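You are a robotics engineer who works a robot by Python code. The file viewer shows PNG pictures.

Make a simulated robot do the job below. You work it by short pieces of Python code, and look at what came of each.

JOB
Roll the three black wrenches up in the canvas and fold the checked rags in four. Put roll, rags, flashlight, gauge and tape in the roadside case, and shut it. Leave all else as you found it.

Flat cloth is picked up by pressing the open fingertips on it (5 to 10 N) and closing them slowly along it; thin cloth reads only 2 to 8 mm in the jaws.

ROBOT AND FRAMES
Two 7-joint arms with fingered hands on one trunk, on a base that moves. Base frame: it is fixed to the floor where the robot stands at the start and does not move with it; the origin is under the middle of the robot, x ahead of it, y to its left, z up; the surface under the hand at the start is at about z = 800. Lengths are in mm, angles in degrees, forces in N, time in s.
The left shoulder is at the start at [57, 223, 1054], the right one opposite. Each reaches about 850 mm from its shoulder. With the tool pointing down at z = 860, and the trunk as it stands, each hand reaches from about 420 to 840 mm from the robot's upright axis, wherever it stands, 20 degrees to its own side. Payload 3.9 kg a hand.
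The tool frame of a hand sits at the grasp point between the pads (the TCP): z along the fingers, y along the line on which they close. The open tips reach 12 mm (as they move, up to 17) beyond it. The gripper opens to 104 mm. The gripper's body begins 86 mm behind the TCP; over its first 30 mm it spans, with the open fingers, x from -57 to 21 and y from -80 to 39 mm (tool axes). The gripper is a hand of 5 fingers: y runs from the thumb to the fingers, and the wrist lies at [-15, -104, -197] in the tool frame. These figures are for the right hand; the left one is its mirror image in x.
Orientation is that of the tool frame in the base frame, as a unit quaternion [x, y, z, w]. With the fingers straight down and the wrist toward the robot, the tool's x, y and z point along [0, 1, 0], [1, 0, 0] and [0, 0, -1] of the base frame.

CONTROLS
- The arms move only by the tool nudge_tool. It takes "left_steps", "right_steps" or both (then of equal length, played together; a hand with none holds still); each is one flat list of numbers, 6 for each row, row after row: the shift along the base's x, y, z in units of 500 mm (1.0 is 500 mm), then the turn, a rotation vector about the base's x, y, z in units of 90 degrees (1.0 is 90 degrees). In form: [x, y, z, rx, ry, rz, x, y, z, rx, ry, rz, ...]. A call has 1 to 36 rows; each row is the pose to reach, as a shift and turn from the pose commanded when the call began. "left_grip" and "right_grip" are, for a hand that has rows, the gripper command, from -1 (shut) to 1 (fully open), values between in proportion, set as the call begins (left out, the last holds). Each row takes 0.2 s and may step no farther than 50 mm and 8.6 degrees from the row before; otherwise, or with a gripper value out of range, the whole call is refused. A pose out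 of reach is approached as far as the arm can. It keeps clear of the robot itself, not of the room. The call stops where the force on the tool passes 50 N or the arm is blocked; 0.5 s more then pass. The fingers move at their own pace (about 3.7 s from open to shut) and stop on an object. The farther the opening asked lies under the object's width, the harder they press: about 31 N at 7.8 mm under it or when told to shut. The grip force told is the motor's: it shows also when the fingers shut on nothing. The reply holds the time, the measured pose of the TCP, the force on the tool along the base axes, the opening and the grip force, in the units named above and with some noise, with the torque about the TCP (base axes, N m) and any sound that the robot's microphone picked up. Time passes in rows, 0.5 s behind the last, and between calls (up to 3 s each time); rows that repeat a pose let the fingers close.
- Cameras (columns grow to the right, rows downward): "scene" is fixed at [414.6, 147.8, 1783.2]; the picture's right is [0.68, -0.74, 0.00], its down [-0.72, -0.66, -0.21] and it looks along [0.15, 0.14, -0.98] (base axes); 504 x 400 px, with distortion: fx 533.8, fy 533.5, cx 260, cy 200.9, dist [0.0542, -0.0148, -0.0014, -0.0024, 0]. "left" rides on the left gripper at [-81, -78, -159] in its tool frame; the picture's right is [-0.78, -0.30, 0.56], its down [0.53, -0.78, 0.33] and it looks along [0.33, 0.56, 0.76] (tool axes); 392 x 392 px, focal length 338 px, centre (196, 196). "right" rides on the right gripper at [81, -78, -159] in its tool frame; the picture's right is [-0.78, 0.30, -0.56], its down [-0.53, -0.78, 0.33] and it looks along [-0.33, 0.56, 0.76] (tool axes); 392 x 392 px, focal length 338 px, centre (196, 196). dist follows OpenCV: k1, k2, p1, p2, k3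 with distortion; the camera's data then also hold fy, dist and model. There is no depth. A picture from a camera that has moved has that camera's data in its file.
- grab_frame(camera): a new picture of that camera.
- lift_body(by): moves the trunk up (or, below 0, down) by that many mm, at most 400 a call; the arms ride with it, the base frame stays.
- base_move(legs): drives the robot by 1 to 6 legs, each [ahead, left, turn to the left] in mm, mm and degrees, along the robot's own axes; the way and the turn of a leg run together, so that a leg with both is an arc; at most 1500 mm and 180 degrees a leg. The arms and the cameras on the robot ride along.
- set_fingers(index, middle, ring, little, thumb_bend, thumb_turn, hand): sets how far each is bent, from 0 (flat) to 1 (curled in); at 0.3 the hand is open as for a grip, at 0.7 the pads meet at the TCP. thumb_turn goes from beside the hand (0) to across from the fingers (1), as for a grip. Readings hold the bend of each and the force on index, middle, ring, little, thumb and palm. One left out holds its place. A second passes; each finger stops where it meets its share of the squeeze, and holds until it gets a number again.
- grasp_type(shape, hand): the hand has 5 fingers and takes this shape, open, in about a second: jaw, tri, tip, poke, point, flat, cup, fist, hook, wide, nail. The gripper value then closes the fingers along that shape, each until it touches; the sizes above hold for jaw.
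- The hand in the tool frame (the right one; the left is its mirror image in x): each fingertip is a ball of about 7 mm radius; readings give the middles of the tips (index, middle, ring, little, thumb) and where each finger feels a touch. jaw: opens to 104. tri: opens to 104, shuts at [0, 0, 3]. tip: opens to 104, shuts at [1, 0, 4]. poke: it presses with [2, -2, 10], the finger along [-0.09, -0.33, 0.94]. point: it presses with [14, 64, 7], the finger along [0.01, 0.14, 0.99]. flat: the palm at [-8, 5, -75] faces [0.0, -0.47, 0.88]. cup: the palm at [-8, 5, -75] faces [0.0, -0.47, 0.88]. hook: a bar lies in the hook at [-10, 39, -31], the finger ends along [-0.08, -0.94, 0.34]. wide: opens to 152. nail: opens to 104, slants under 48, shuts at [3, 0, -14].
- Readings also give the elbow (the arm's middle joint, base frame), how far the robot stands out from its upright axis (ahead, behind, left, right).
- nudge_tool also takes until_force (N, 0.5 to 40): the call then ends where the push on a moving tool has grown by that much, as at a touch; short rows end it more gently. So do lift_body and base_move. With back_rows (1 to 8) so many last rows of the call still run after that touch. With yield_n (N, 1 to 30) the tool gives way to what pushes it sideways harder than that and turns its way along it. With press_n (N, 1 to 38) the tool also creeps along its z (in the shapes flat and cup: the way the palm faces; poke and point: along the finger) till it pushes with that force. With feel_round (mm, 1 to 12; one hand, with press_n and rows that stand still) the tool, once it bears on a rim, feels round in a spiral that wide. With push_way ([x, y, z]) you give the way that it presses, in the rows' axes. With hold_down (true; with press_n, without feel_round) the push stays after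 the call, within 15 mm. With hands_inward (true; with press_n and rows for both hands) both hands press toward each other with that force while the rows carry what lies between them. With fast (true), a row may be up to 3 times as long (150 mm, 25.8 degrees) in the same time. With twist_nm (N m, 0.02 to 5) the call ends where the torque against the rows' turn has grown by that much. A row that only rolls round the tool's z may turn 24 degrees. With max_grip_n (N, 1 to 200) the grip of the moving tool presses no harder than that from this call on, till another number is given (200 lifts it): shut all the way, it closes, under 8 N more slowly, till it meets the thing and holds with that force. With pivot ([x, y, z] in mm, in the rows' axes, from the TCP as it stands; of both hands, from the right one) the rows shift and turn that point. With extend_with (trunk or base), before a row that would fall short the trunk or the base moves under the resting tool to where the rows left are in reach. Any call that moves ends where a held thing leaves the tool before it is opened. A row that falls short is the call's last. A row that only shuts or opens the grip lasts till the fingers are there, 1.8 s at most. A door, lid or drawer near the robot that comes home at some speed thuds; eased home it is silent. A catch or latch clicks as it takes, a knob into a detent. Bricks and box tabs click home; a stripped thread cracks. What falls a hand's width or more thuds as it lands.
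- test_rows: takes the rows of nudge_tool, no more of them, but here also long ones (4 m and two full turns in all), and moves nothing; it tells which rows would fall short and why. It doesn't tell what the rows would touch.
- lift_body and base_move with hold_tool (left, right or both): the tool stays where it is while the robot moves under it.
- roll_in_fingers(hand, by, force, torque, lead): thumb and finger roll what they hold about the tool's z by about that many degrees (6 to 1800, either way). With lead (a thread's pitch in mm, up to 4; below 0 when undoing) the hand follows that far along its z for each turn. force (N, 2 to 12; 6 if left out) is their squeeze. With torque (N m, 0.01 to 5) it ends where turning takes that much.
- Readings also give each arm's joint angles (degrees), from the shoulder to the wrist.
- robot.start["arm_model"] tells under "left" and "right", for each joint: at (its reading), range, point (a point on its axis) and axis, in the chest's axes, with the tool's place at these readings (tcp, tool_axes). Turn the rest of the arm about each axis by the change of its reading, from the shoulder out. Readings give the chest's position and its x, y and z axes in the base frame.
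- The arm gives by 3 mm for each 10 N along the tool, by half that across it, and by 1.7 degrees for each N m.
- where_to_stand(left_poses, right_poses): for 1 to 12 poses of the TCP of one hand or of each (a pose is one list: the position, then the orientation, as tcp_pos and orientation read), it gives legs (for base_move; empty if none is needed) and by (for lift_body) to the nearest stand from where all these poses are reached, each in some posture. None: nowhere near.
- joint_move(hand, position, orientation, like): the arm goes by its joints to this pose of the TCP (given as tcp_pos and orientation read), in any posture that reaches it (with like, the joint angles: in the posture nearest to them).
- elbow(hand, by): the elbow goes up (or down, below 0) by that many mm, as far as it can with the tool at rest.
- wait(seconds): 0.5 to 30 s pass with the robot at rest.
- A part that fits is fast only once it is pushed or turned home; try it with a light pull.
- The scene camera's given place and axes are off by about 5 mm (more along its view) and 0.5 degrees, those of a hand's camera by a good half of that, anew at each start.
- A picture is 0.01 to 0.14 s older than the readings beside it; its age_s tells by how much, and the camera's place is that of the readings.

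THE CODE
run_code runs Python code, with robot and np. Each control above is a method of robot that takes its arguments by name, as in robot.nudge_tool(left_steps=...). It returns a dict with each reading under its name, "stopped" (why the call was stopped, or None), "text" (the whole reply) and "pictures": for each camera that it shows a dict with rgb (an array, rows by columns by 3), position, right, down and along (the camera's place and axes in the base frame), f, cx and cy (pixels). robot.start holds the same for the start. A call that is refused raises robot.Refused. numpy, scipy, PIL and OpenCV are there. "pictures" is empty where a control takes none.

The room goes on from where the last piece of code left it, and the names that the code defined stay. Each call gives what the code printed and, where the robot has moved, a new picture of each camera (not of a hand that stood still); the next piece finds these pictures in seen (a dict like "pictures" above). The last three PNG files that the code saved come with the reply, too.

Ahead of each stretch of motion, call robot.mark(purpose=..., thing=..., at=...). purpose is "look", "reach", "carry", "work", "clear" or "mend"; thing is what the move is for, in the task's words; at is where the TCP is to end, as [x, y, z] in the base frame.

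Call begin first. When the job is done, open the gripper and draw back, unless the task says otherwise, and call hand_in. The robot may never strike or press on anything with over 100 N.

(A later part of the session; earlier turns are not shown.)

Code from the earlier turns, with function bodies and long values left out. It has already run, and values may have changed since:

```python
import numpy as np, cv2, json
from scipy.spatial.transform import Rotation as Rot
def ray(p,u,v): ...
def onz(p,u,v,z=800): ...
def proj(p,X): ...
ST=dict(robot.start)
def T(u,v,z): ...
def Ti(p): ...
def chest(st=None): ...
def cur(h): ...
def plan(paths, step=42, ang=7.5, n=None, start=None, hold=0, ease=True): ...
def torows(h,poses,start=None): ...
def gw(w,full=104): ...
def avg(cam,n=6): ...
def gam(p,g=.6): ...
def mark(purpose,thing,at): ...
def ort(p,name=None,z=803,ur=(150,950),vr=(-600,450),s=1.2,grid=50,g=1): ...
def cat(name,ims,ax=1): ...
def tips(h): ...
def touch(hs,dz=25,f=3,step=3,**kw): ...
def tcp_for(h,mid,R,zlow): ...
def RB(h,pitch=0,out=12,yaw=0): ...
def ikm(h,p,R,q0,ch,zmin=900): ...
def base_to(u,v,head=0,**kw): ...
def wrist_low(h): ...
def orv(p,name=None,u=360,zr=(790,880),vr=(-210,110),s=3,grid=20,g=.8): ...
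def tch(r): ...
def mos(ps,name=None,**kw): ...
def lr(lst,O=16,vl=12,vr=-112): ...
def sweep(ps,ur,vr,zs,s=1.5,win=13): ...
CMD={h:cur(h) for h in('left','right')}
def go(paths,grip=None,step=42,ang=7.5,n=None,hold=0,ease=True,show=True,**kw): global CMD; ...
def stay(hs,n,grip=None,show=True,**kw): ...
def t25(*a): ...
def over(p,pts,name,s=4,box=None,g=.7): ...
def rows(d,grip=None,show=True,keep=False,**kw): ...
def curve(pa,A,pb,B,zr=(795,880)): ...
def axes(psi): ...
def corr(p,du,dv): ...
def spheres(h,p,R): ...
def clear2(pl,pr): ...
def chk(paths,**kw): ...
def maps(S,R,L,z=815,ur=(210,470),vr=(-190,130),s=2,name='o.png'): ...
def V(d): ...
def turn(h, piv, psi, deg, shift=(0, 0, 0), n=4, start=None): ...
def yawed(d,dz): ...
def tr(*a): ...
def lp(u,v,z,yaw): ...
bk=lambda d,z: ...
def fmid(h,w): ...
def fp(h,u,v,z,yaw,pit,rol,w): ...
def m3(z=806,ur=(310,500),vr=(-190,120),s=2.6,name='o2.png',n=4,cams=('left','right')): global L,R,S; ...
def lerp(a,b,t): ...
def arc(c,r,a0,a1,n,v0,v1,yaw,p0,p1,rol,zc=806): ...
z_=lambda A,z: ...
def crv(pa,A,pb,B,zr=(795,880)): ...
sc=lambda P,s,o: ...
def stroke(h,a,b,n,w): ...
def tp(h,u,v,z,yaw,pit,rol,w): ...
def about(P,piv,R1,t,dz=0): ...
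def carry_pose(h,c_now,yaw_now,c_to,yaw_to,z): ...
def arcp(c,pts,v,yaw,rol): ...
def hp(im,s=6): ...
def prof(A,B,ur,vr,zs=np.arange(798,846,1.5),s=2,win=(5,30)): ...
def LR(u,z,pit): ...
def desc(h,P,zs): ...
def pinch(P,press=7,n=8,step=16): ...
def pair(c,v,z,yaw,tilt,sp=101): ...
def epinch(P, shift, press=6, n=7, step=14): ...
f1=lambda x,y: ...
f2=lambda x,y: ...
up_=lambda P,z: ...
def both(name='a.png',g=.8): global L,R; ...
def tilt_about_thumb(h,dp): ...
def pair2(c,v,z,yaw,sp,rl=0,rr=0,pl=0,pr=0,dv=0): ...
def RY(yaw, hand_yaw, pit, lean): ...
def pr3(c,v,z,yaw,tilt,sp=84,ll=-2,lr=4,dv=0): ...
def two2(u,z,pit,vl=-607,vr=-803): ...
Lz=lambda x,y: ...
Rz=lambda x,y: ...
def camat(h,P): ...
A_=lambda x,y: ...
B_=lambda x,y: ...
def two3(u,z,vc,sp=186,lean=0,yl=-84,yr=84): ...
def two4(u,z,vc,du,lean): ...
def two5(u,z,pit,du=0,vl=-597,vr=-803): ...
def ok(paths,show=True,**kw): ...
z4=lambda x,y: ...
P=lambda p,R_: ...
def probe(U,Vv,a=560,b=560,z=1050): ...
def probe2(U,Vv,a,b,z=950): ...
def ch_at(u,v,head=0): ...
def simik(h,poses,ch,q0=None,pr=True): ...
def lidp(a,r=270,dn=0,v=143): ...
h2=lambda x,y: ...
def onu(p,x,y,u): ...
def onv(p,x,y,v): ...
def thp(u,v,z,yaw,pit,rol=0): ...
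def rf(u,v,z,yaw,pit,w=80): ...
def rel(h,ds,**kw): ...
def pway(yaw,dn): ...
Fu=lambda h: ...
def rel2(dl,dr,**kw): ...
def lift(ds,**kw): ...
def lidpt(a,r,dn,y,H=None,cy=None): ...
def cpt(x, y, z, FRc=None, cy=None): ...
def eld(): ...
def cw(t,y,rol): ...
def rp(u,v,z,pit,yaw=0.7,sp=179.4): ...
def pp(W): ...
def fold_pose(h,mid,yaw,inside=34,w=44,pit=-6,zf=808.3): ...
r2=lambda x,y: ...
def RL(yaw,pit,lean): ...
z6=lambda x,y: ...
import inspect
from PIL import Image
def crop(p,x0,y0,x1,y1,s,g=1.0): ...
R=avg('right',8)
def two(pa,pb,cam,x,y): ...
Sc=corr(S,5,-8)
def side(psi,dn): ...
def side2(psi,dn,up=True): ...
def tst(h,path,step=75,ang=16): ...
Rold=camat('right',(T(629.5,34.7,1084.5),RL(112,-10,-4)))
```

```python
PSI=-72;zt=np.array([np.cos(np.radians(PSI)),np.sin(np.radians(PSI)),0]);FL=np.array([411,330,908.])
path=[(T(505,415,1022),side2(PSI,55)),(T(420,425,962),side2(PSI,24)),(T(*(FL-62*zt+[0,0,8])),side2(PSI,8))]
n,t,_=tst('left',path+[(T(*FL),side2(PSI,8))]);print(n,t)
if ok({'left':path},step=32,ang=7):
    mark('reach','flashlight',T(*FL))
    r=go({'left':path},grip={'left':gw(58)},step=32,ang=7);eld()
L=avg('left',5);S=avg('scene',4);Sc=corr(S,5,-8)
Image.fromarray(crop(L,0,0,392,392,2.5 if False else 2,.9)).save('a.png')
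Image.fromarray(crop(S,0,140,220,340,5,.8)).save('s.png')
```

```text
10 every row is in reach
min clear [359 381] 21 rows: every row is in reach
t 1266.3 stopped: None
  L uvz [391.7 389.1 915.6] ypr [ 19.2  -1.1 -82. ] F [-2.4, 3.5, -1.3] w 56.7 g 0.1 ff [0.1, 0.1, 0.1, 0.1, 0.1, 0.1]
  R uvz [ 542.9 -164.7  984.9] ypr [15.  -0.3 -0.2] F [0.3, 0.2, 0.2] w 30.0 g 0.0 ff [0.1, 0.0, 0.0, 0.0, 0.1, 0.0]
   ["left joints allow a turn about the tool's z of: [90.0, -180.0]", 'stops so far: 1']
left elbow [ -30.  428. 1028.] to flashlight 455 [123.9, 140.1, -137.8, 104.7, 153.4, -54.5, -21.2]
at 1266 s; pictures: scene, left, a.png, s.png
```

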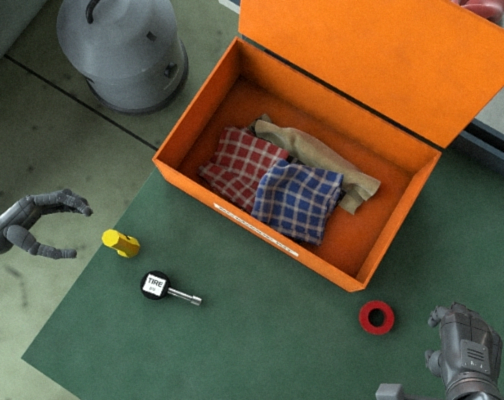

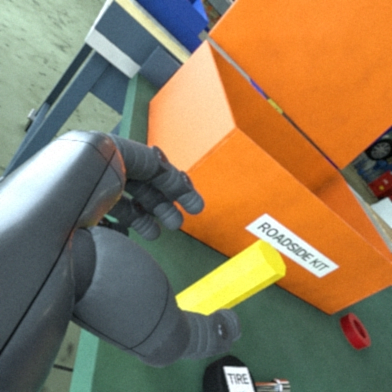

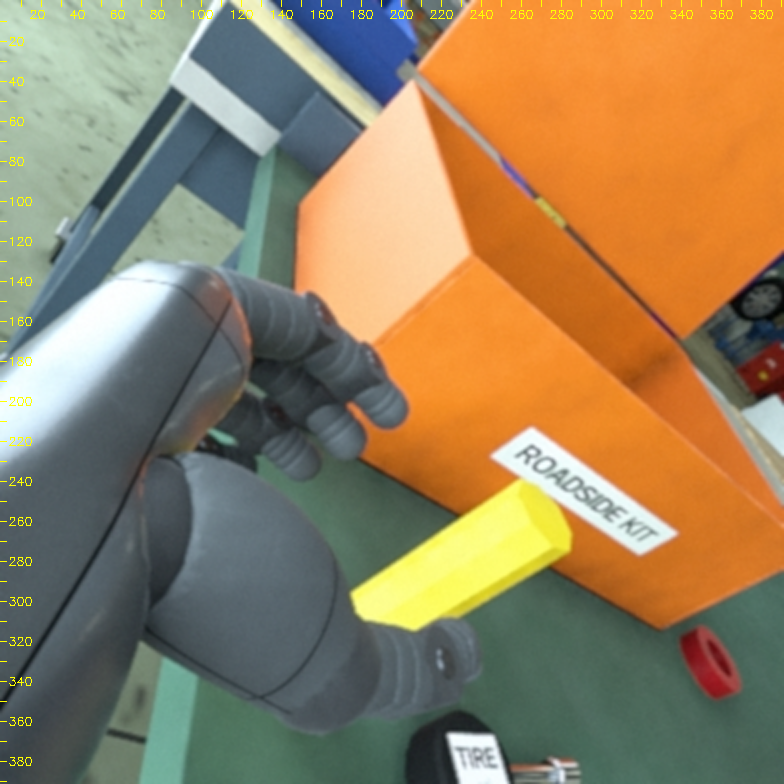

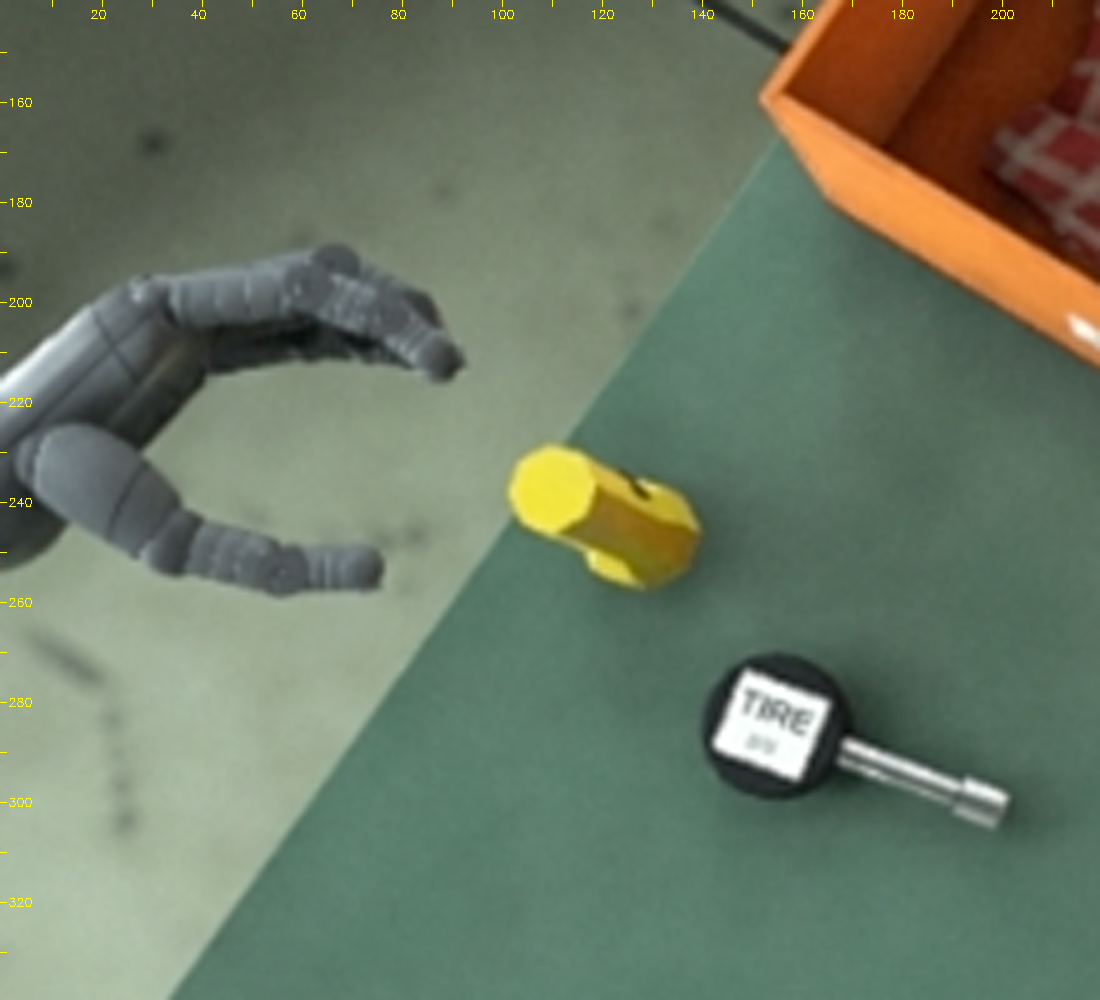

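```python
tp_=tips('left');print(tp_.round(1))
print('index S',Ti(onz(Sc,87,211,tp_[0,2])).round(1),'thumb S',Ti(onz(Sc,72,253,tp_[4,2])).round(1))
print('top',tr((L,272.5,258),(Sc,109.8,237.3)))
print(proj(L,np.array([T(*q) for q in tp_])).round())
Image.fromarray(crop(L,160,180,310,340,6,1.6)).save('a.png')
```

```text
[[427.2 396.5 922.3]
 [427.  397.9 904.3]
 [424.8 403.6 887.5]
 [423.7 417.7 875.7]
 [357.  375.3 915.4]]
index S [427.3 389.1 922.3] thumb S [358.6 371.  915.4]
top (array([411.9, 330.7, 928.7]), [0.1, 0.1])
[[195. 202.]
 [174. 217.]
 [151. 230.]
 [122. 231.]
 [225. 322.]]
at 1266 s; pictures: a.png
```

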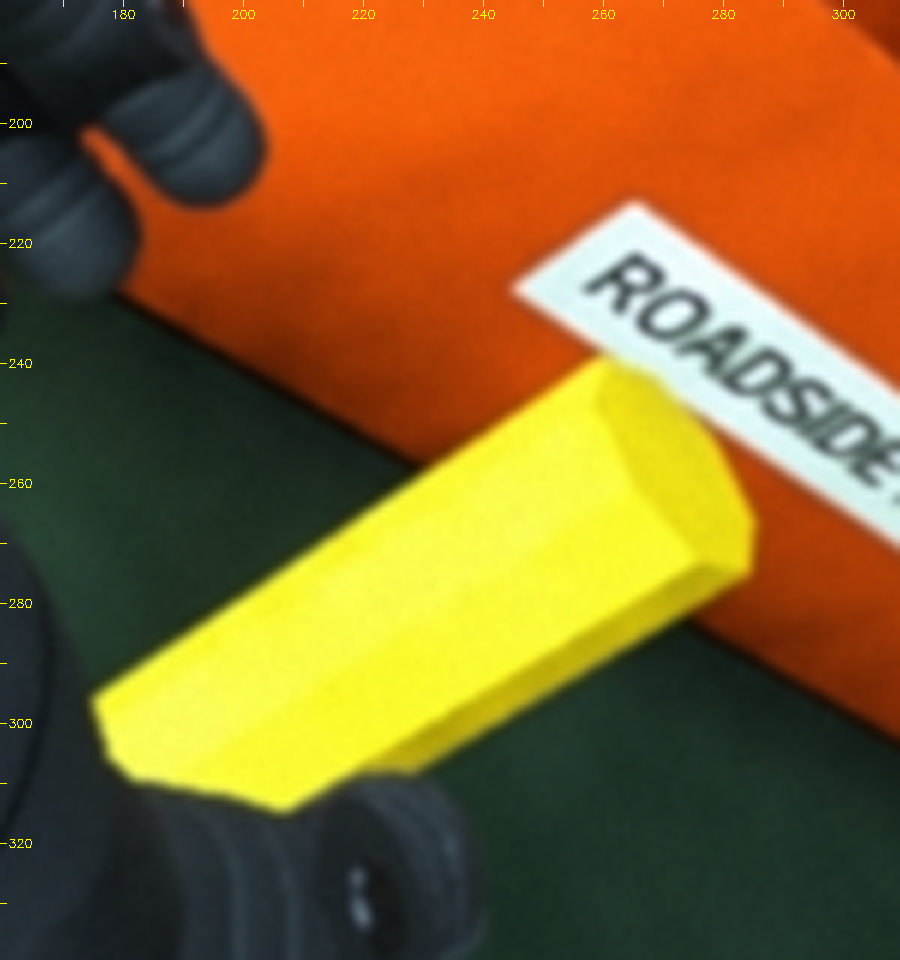

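```python
cs=[(259.5,238.5),(259,247),(265,261),(275.5,273.3),(284.5,275.3),(285.5,266),(279,252),(269,241.5)]
for z in (926,929,932,935):
    P=np.array([Ti(onz(L,x,y,z))[:2] for x,y in cs]);c=P.mean(0)
    print(z,c.round(1),np.linalg.norm(P-c,axis=1).round(1),np.degrees(np.arctan2(*(P-c).T[::-1])).round(), 'scene',(Ti(onz(Sc,109.8,237.3,z))[:2]+[-1,5.5]).round(1))
```

```text
926 [417.5 325.2] [15.3 14.6 15.2 15.6 15.  15.6 16.4 15.3] [  44.   86.  129.  171. -141.  -93.  -50.   -8.] scene [410.9 337.1]
929 [412.7 331. ] [14.8 14.1 14.7 15.1 14.5 15.  15.9 14.8] [  44.   86.  129.  171. -141.  -93.  -50.   -8.] scene [411.  336.2]
932 [408.  336.8] [14.3 13.7 14.2 14.6 14.  14.5 15.3 14.3] [  44.   86.  129.  171. -141.  -93.  -50.   -8.] scene [411.  335.2]
935 [403.2 342.6] [13.8 13.2 13.7 14.1 13.5 14.  14.8 13.8] [  44.   86.  129.  171. -141.  -93.  -50.   -8.] scene [411.1 334.3]
at 1266 s; pictures: none, as the robot has not moved
```

```python
FL=np.array([410.5,334.3,907.])-1.0*zt
Rg=side2(PSI,8)
r=go({'left':[(T(*FL),Rg)]},step=14,hold=1)
r=stay('left',6,-1,max_grip_n=24)
print(np.array(ST['left_fingertips']),tch(r))
L=avg('left',4);S=avg('scene',4);Sc=corr(S,5,-8)
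cat('a.png',[crop(L,0,0,392,392,2,1.1),crop(S,30,170,226,366,4,.8)])
```

```text
t 1268.6 stopped: None
  L uvz [410.4 335.5 906.8] ypr [ 18.   -0.2 -82.1] F [-2.3, 3.4, -1.1] w 56.7 g 0.0 ff [0.0, 0.0, 0.0, 0.1, 0.0, 0.0]
  R uvz [ 543.  -164.8  984.9] ypr [15.  -0.3 -0.2] F [0.2, 0.2, 0.3] w 30.0 g 0.0 ff [0.1, 0.0, 0.0, 0.0, 0.0, 0.1]
   ["left joints allow a turn about the tool's z of: [10.0, -180.0]", 'stops so far: 1']
t 1271.6 stopped: None
  L uvz [410.1 335.4 906. ] ypr [ 18.   -0.2 -82.1] F [-2.1, 3.1, -1.0] w 12.8 g 24.0 ff [15.5, 6.6, 3.0, 0.0, 25.0, 0.0]
  R uvz [ 543.1 -164.8  984.9] ypr [15.  -0.3 -0.2] F [0.3, 0.2, 0.4] w 30.0 g 0.0 ff [0.1, 0.0, 0.1, 0.1, 0.0, 0.1]
   ["left joints allow a turn about the tool's z of: [10.0, -180.0]", 'stops so far: 1']
['left_touch: [[-8.0, 7.7, 5.3], [11.3, 9.1, 4.3], [26.6, 10.1, 2.0], -, [-1.0, -16.9, 2.9]]']
[[ -9.3  12.1   4.8]
 [ 10.2  14.5   4.7]
 [ 26.8  13.5  -0.2]
 [ 42.4   8.6 -12.6]
 [ -1.2 -22.2   3. ]] None
at 1272 s; pictures: scene, left, a.png
```

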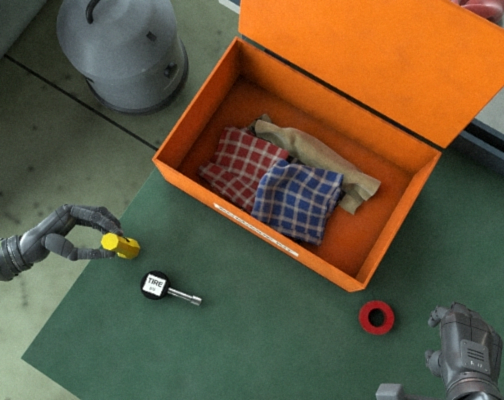

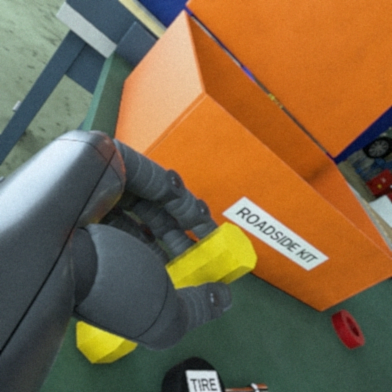

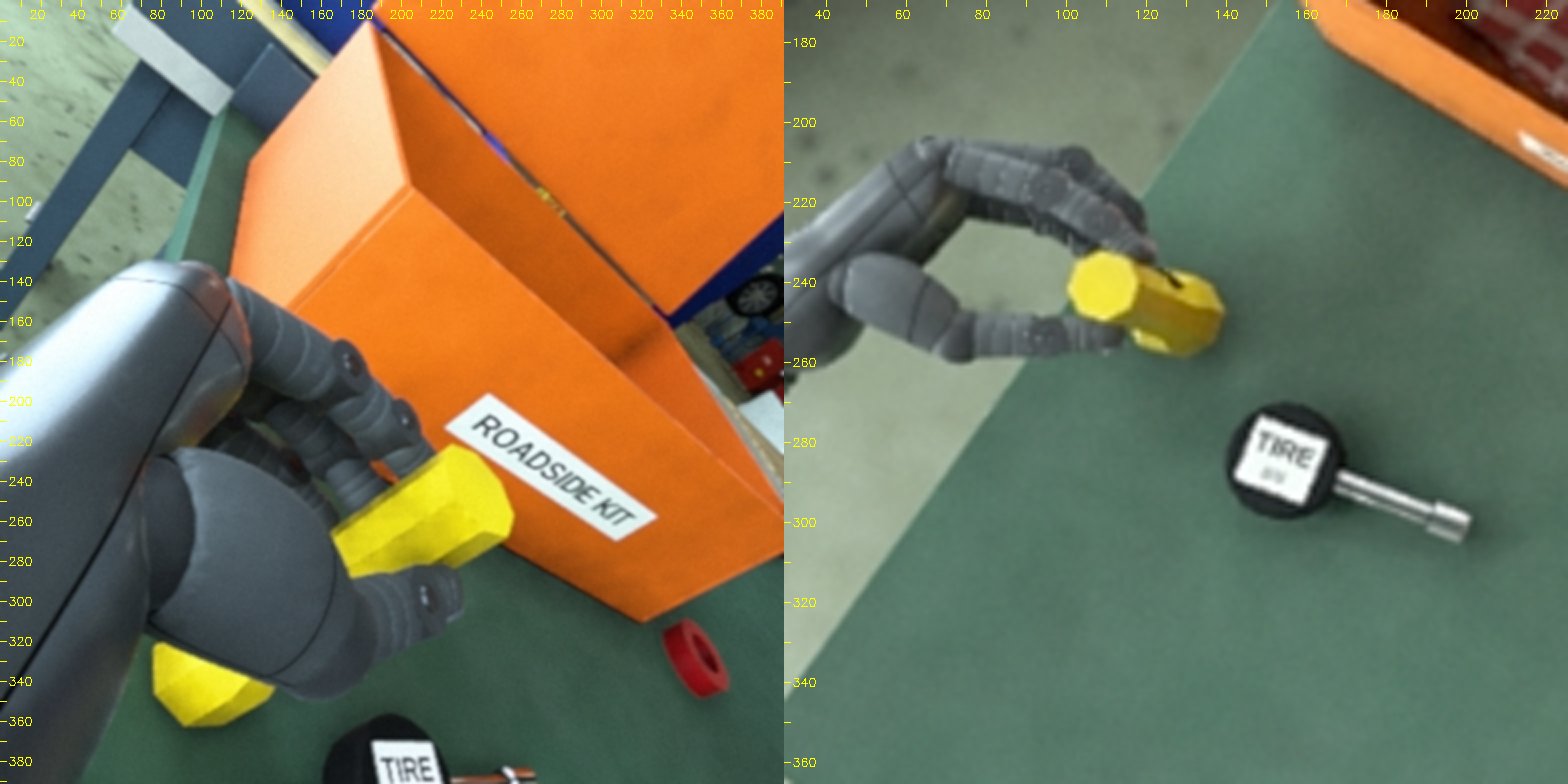

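```python
path=[(T(418,326,975),side2(PSI,12)),(T(470,280,1062),side2(PSI,35)),(T(575,130,1050),RL(-55,5,-5)),(T(598,10,990),RL(-96,12,2))]
n,t,_=tst('left',path+[(T(597,5,838),RL(-97,15,2))]);print(n,t)
if ok({'left':path},step=32,ang=6.5) and 'every row' in t:
    mark('carry','flashlight',T(597,5,838))
    r=go({'left':path},step=32,ang=6.5);eld();print(np.array(ST['left_fingertips']))
both('a.png',.8);S=avg('scene',4);Sc=corr(S,5,-8)
Image.fromarray(crop(S,200,100,460,330,4,.8)).save('s.png')
```

```text
13 every row is in reach
min clear [152  99] 28 rows: every row is in reach
t 1278.4 stopped: None
  L uvz [599.2  11.1 991.2] ypr [-95.8  12.4  -2. ] F [-1.9, 0.5, -1.1] w 11.8 g 23.9 ff [17.5, 4.6, 0.0, 0.0, 22.1, 0.0]
  R uvz [ 545.  -165.8  983.9] ypr [15.  -0.4 -0.1] F [0.2, 0.2, 0.4] w 30.0 g 0.1 ff [0.0, 0.0, 0.0, 0.0, 0.0, 0.1]
   ["left joints allow a turn about the tool's z of: [130.0, -200.0]", 'stops so far: 1']
left elbow [ 436.  360. 1059.] to flashlight 125 [67.9, 30.9, -54.6, 91.5, 103.3, -75.9, -42.4]
[[ -1.5  16.1   5.1]
 [ 10.9  10.5   3. ]
 [ 26.9   3.8  -1. ]
 [ 42.4   8.6 -12.6]
 [ -4.6 -18.9   3. ]]
at 1278 s; pictures: scene, left, a.png, s.png
```

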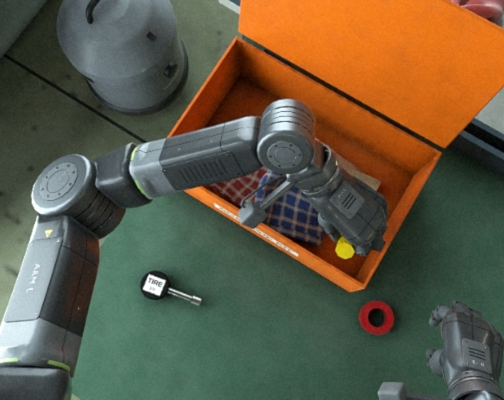

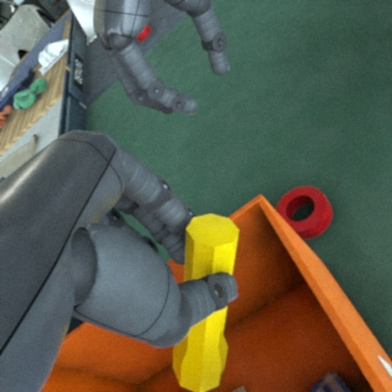

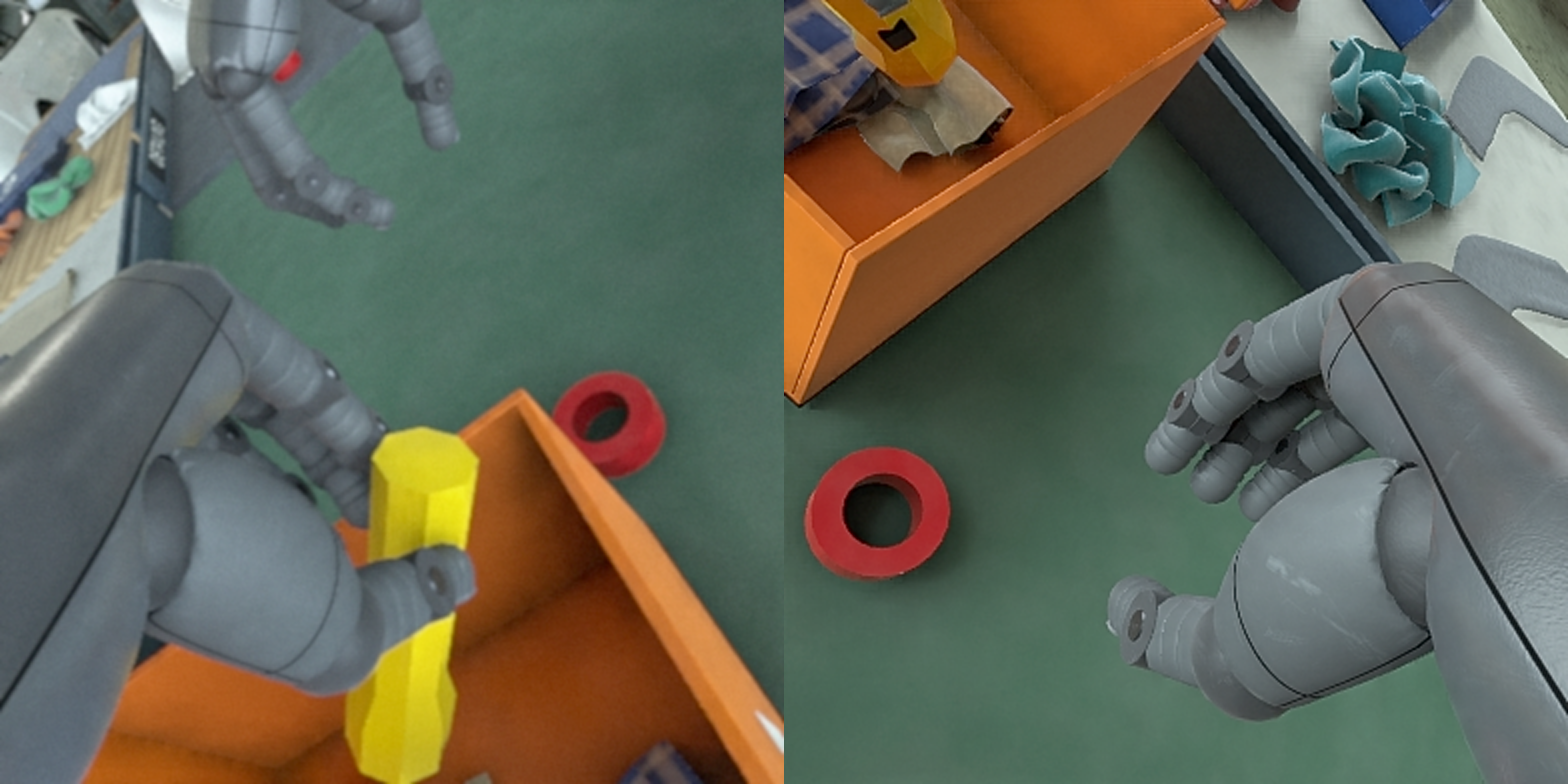

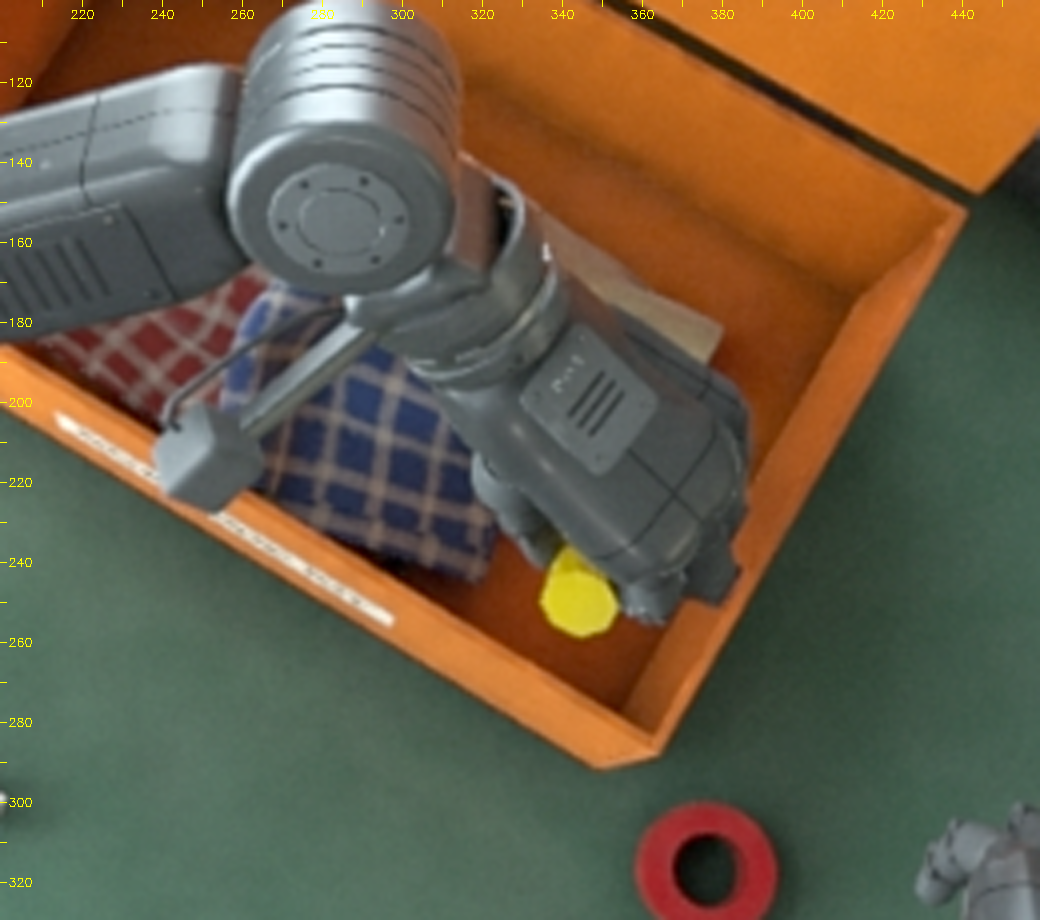

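```python
cat('c.png',[crop(L,150,200,270,392,4,1.4),crop(R,0,0,120,192,4,.8)])
print('tail',tr((L,212,227),(Sc,344.5,250)))
print('head',tr((L,200,375),(R,66,27)))
print(np.array(ST['left_ft_torque']) if 'left_ft_torque' in ST else [k for k in ST if 'left' in k])
```

```text
tail (array([ 581.4,    6.8, 1002.5]), [0.6, 0.6])
head (array([674.6,  25.1, 894.6]), [0.0, 0.0])
['left_tcp_pos', 'left_orientation', 'left_ft_force', 'left_wrist_torque', 'left_width', 'left_gripper_force', 'left_shape', 'left_bend', 'left_finger forces', 'left_fingertips', 'left_joint angles', 'left_elbow', 'trunk travel left (down, up)', 'left_mean force', "left joints allow a turn about the tool's z of", 'left_touch', 'left hand out of reach, approached as far as the arm can', 'stopped in row 8 (left hand)', 'stopped in row 5 (left hand)', 'stopped in row 4 (left hand)', 'stopped in row 7 (left hand)']
at 1278 s; pictures: c.png
```

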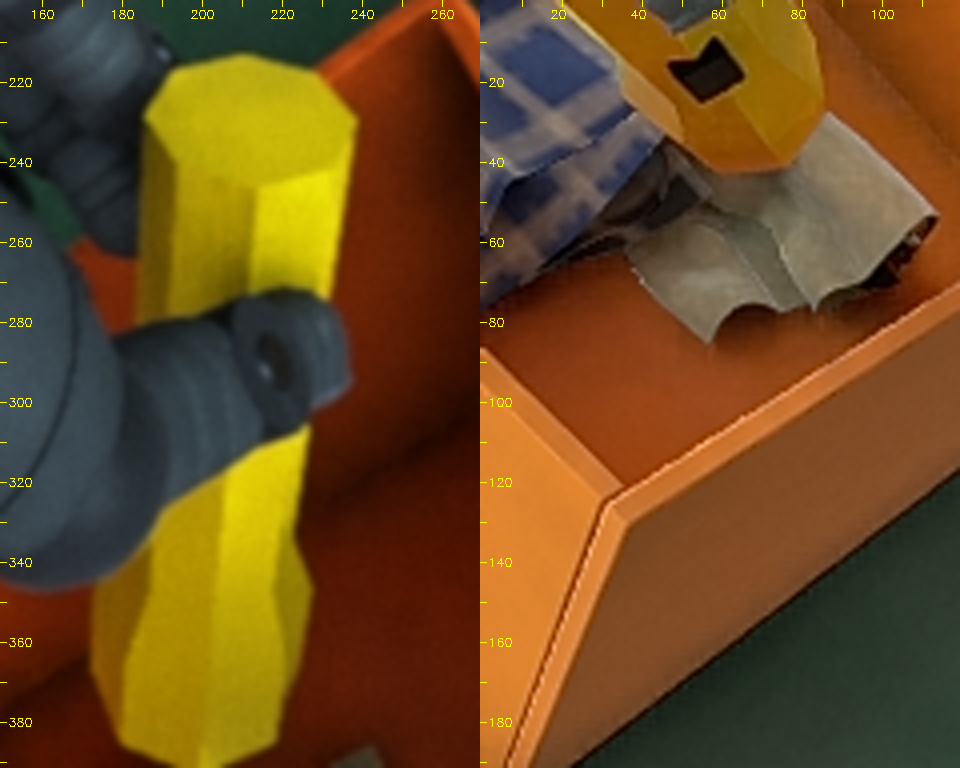

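```python
path=[(T(625,5,965),RL(-108,14,1)),(T(643,0,921),RL(-118,15,0))]
simik('left',path+[(T(600,12,838),RL(-118,15,0))],chest())
if ok({'left':path},step=20,ang=6):
    r=go({'left':path},step=20,ang=6)
    r=rel('left',[[0,0,-4*i] for i in range(1,7)],until_force=1.5)
    print(np.array(ST['left_fingertips']))
both('a.png',.8);S=avg('scene',4);Sc=corr(S,5,-8)
Image.fromarray(crop(S,200,100,460,330,4,.8)).save('s.png')
```

```text
[625.   5. 965.] q [ 68.  23. -55.  75. 108. -84. -62.] err 0.0 0.0 elbow [ 454.  318. 1054.] wrist [ 688.  142. 1130.] d 525
[643.   0. 921.] q [ 69.  16. -56.  58. 108. -91. -80.] err 0.0 0.0 elbow [ 466.  276. 1051.] wrist [ 728.  127. 1085.] d 571
[600.  12. 838.] q [ 58.  21. -58.  67. 106. -85. -83.] err 0.0 0.0 elbow [ 432.  306. 1002.] wrist [ 685.  139. 1002.] d 547
min clear [157 100] 6 rows: every row is in reach
t 1280.3 stopped: None
  L uvz [642.8  -1.  920.9] ypr [-118.2   14.5    0.3] F [-1.9, 0.2, -1.1] w 9.9 g 23.8 ff [23.1, 11.7, 0.0, 0.1, 18.7, 0.1]
  R uvz [ 544.9 -166.2  984. ] ypr [15.  -0.4 -0.1] F [0.5, 0.3, 0.6] w 30.0 g 0.1 ff [0.0, 0.1, 0.0, 0.0, 0.1, 0.1]
   ["left joints allow a turn about the tool's z of: [50.0, -250.0]", 'stops so far: 1']
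t 1281.2 stopped: stopped in row 2 (left hand): the force on the tool changed by as much as was asked; the commanded pose now lies on the row's line, as far along as the tool got
  L uvz [642.8  -0.8 919. ] ypr [-118.2   14.9    0. ] F [-1.9, 0.4, -0.9] w 10.9 g 23.8 ff [20.8, 14.1, 0.0, 0.0, 19.9, 0.0]
  R uvz [ 545.3 -166.2  983.6] ypr [15.  -0.4 -0.1] F [0.3, 0.3, 0.4] w 30.0 g 0.0 ff [0.0, 0.0, 0.1, 0.1, 0.1, 0.0]
   ["left joints allow a turn about the tool's z of: [50.0, -250.0]", 'stops so far: 1', "stopped in row 2 (left hand): the force on the tool changed by as much as was asked; the commanded pose now lies on the row's line, as far along as the tool got"]
[[ -1.8  17.4   5.8]
 [ 11.4   6.8   0.3]
 [ 27.5   3.   -0.9]
 [ 42.4   8.6 -12.6]
 [ -3.8 -17.6   1.9]]
at 1281 s; pictures: scene, left, a.png, s.png
```

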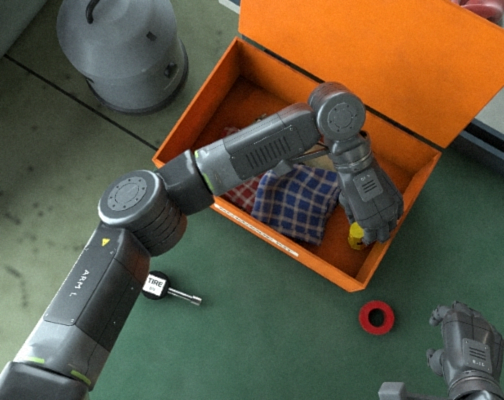

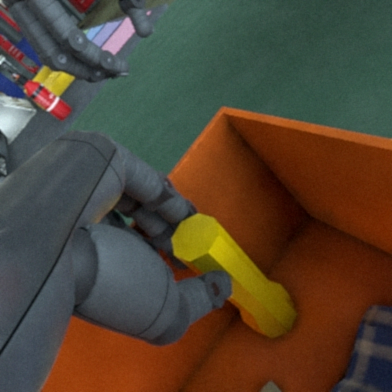

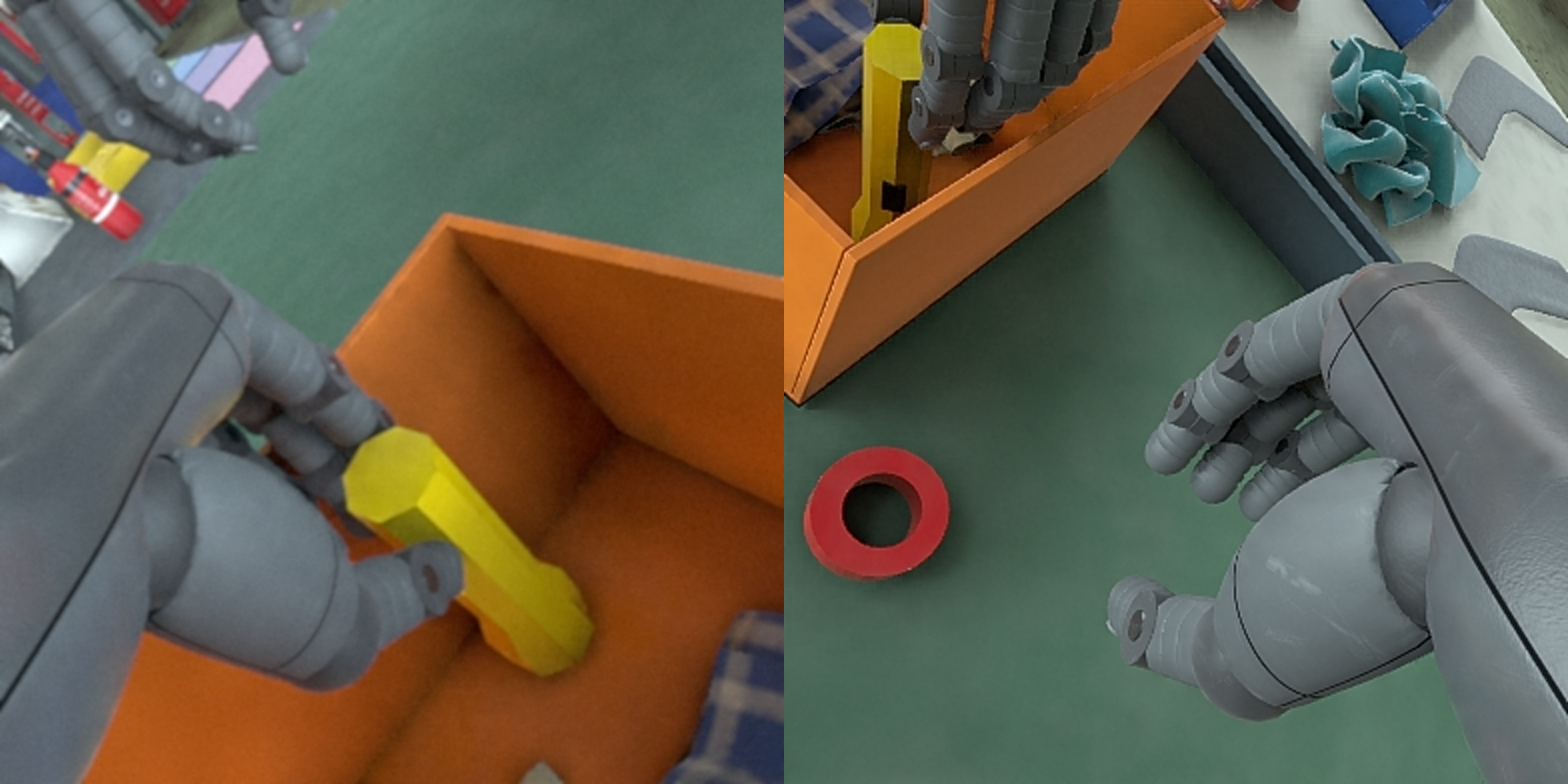

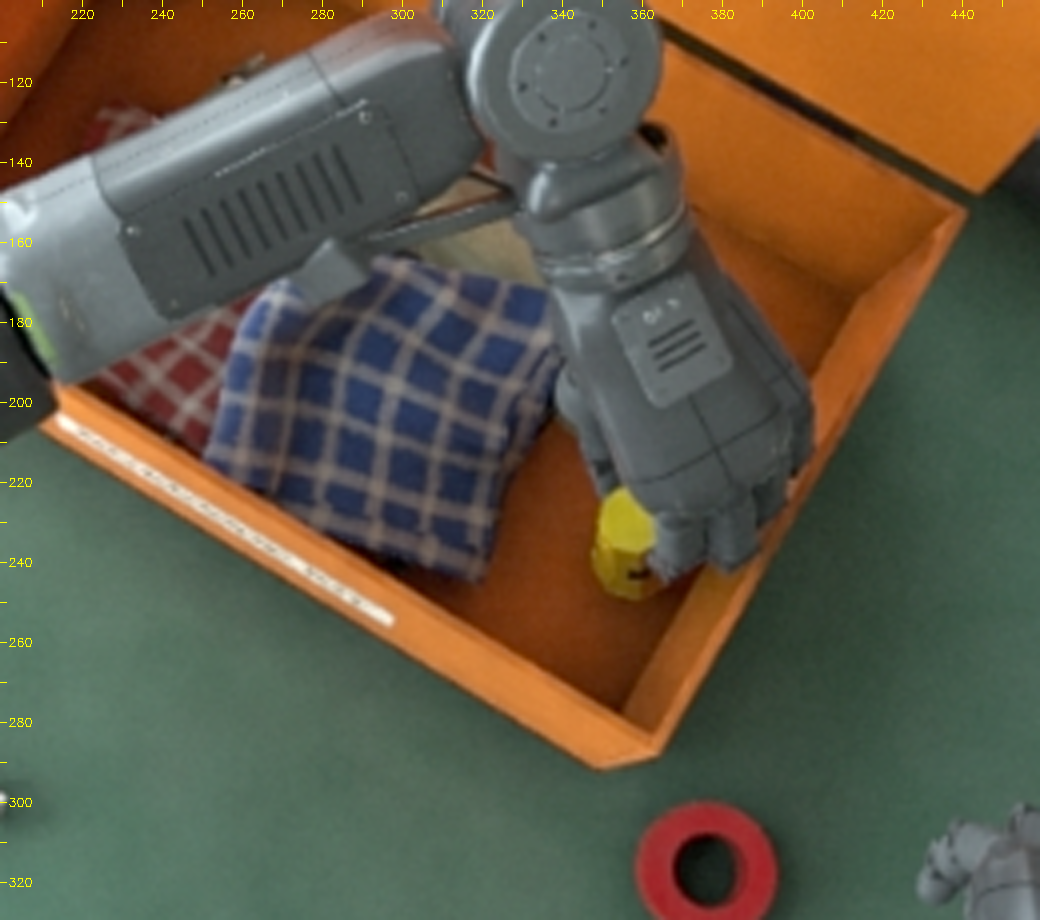

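```python
print('tail',tr((L,195,237),(Sc,356.5,229),(R,54,24)))
print('head',tr((L,268,311),(Sc,357,240)))
print([Ti(onz(L,x,y,806)).round().tolist() for x,y in [(243,318),(272,338),(293,325),(296,308)]])
print(ST['left_bend'],ST['left_finger forces'],ST['left_touch'])
print('wall floor corner',Ti(onz(L,308,215,806)).round(),'rim corner',Ti(onz(L,225,113,940)).round(),'flap',Ti(onz(L,270,381,812)).round())
```

```text
tail (array([632.4,   5.2, 937. ]), [1.4, 2.3, 3.3])
head (array([646.8, -17.3, 810.1]), [1.5, 1.5])
[[667.0, -35.0, 806.0], [662.0, -4.0, 806.0], [644.0, 3.0, 806.0], [632.0, -3.0, 806.0]]
[0.6, 0.71, 0.71, 0.7, 0.61, 1.0] [20.8, 14.1, 0.0, 0.0, 19.9, 0.0] [[-2.0, 13.9, 5.5], [6.8, 5.1, 7.0], None, None, [-3.7, -11.8, 2.2]]
wall floor corner [562. -46. 806.] rim corner [561. -44. 940.] flap [683.  18. 812.]
at 1281 s; pictures: none, as the robot has not moved
```

```python
path=[(T(650,-1,928),RL(-116,15,0)),(T(690,-5,928),RL(-108,15,0)),(T(698,-6,924),RL(-106,15,0))]
if ok({'left':path},step=14,ang=4):
    r=go({'left':path},step=14,ang=4)
    r=rel('left',[[0,0,-2.5*i] for i in range(1,7)],until_force=2.0)
    print(np.array(ST['left_fingertips']),ST['left_touch'])
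both('a.png',.8);S=avg('scene',4);Sc=corr(S,5,-8)
print(Fu('left'))
```

```text
min clear [207 108] 6 rows: every row is in reach
t 1283.0 stopped: None
  L uvz [697.7  -5.7 924. ] ypr [-106.2   14.9   -0.4] F [-1.9, -0.1, -1.0] w 10.5 g 23.8 ff [17.1, 5.2, 0.0, 0.0, 18.9, 0.0]
  R uvz [ 545.  -166.1  983.9] ypr [15.  -0.4 -0.1] F [0.3, 0.4, 0.4] w 30.0 g 0.0 ff [0.1, 0.0, 0.0, 0.0, 0.0, 0.0]
   ["left joints allow a turn about the tool's z of: [20.0, -220.0]", 'stops so far: 1']
t 1284.3 stopped: stopped in row 4 (left hand): the force on the tool changed by as much as was asked; the commanded pose now lies on the row's line, as far along as the tool got
  L uvz [698.3  -6.3 919.3] ypr [-106.1   14.9   -0.3] F [-1.7, 0.2, -1.1] w 11.1 g 24.3 ff [20.7, 8.6, 0.1, 0.1, 19.6, 0.0]
  R uvz [ 545.3 -166.3  983.6] ypr [15.  -0.4 -0.1] F [0.3, 0.4, 0.4] w 30.0 g 0.1 ff [0.0, 0.1, 0.1, 0.0, 0.1, 0.0]
   ["left joints allow a turn about the tool's z of: [20.0, -220.0]", 'stops so far: 1', "stopped in row 4 (left hand): the force on the tool changed by as much as was asked; the commanded pose now lies on the row's line, as far along as the tool got"]
[[ -4.5  14.3   5.7]
 [ 11.1   6.5   1.2]
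 [ 27.5   3.   -0.9]
 [ 42.4   8.6 -12.6]
 [ -3.1 -19.6   2.7]] [[-3.9, 12.4, 4.9], [6.3, 4.0, 5.8], None, None, [-2.7, -13.7, 2.6]]
[-1.6  0.5 -1.1]
at 1284 s; pictures: scene, left, a.png
```

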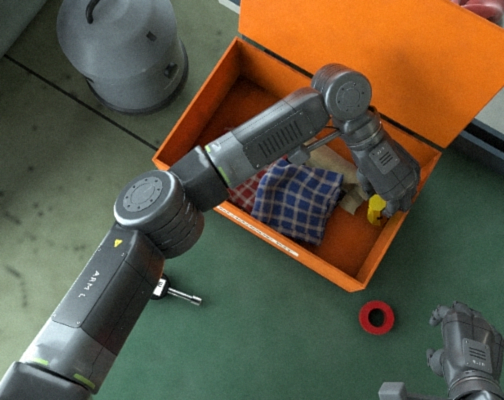

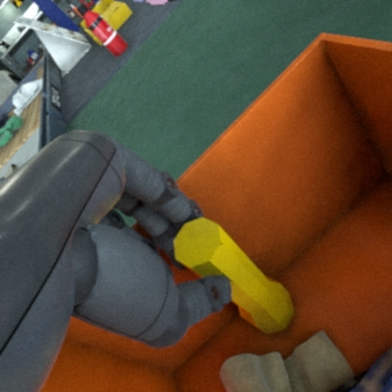

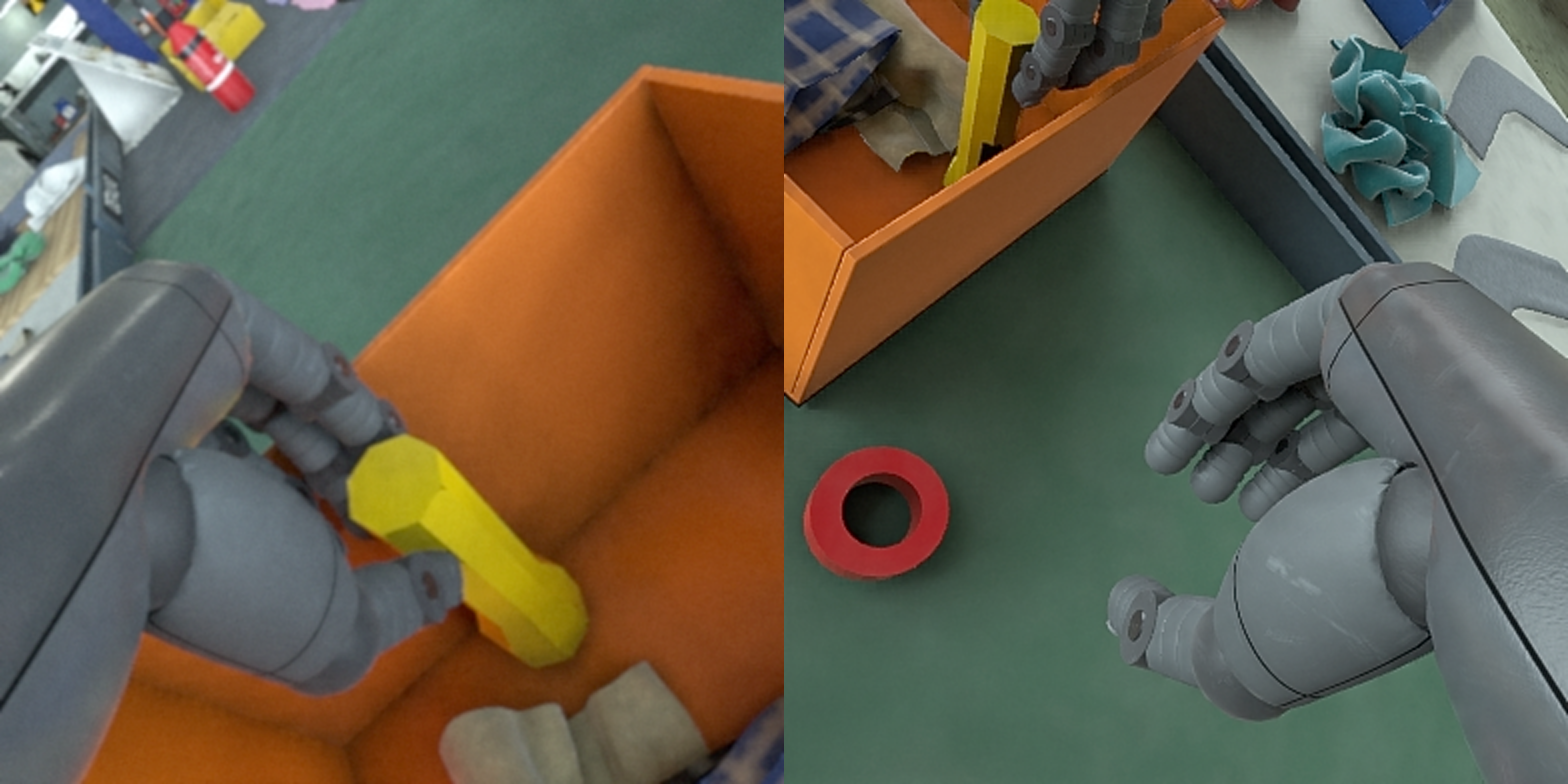

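```python
p,Rl=cur('left')
X,e=tr((L,198,240),(R,111,8));print(X,e,Rl.inv().apply(T(*X)-p).round(1))
hd=Ti(onz(L,265,307,810));print(hd,Rl.inv().apply(T(*hd)-p).round(1))
cs=[(202,217),(186,222),(174,240),(176,257),(191,266),(209,261),(221,244),(218,226)]
a=Rl.inv().apply(T(*X)-p);b=Rl.inv().apply(T(*hd)-p);d=(b-a)/np.linalg.norm(b-a);print('dir',d.round(2),'at z=4',(a+d*(4-a[2])/d[2]).round(1))
P=[]
for x,y in cs:
    o,rr=ray(L,x,y);o=Rl.inv().apply(o-p);rr=Rl.inv().apply(rr);P.append(o+rr*((a-o)@d)/(rr@d))
P=np.array(P);c=P.mean(0);print(c.round(1),np.linalg.norm(P-c,axis=1).round(1),np.degrees(np.arctan2((P-c)[:,1],(P-c)[:,0])).round())
Image.fromarray(crop(L,150,180,310,340,6,1.0)).save('a.png')
```

```text
[687.4   1.5 938. ] [0.1, 0.1] [-12.8   0.5 -19.1]
[706.8 -25.9 810. ] [ 14.2 -12.1 109.8]
dir [ 0.2 -0.1  1. ] at z=4 [-7.9 -1.8  4. ]
[-11.8   0.3 -19.4] [13.9 14.2 13.7 13.4 13.3 13.6 13.7 13.4] [ 118.   79.   31.  -13.  -61. -103. -146.  169.]
at 1284 s; pictures: a.png
```

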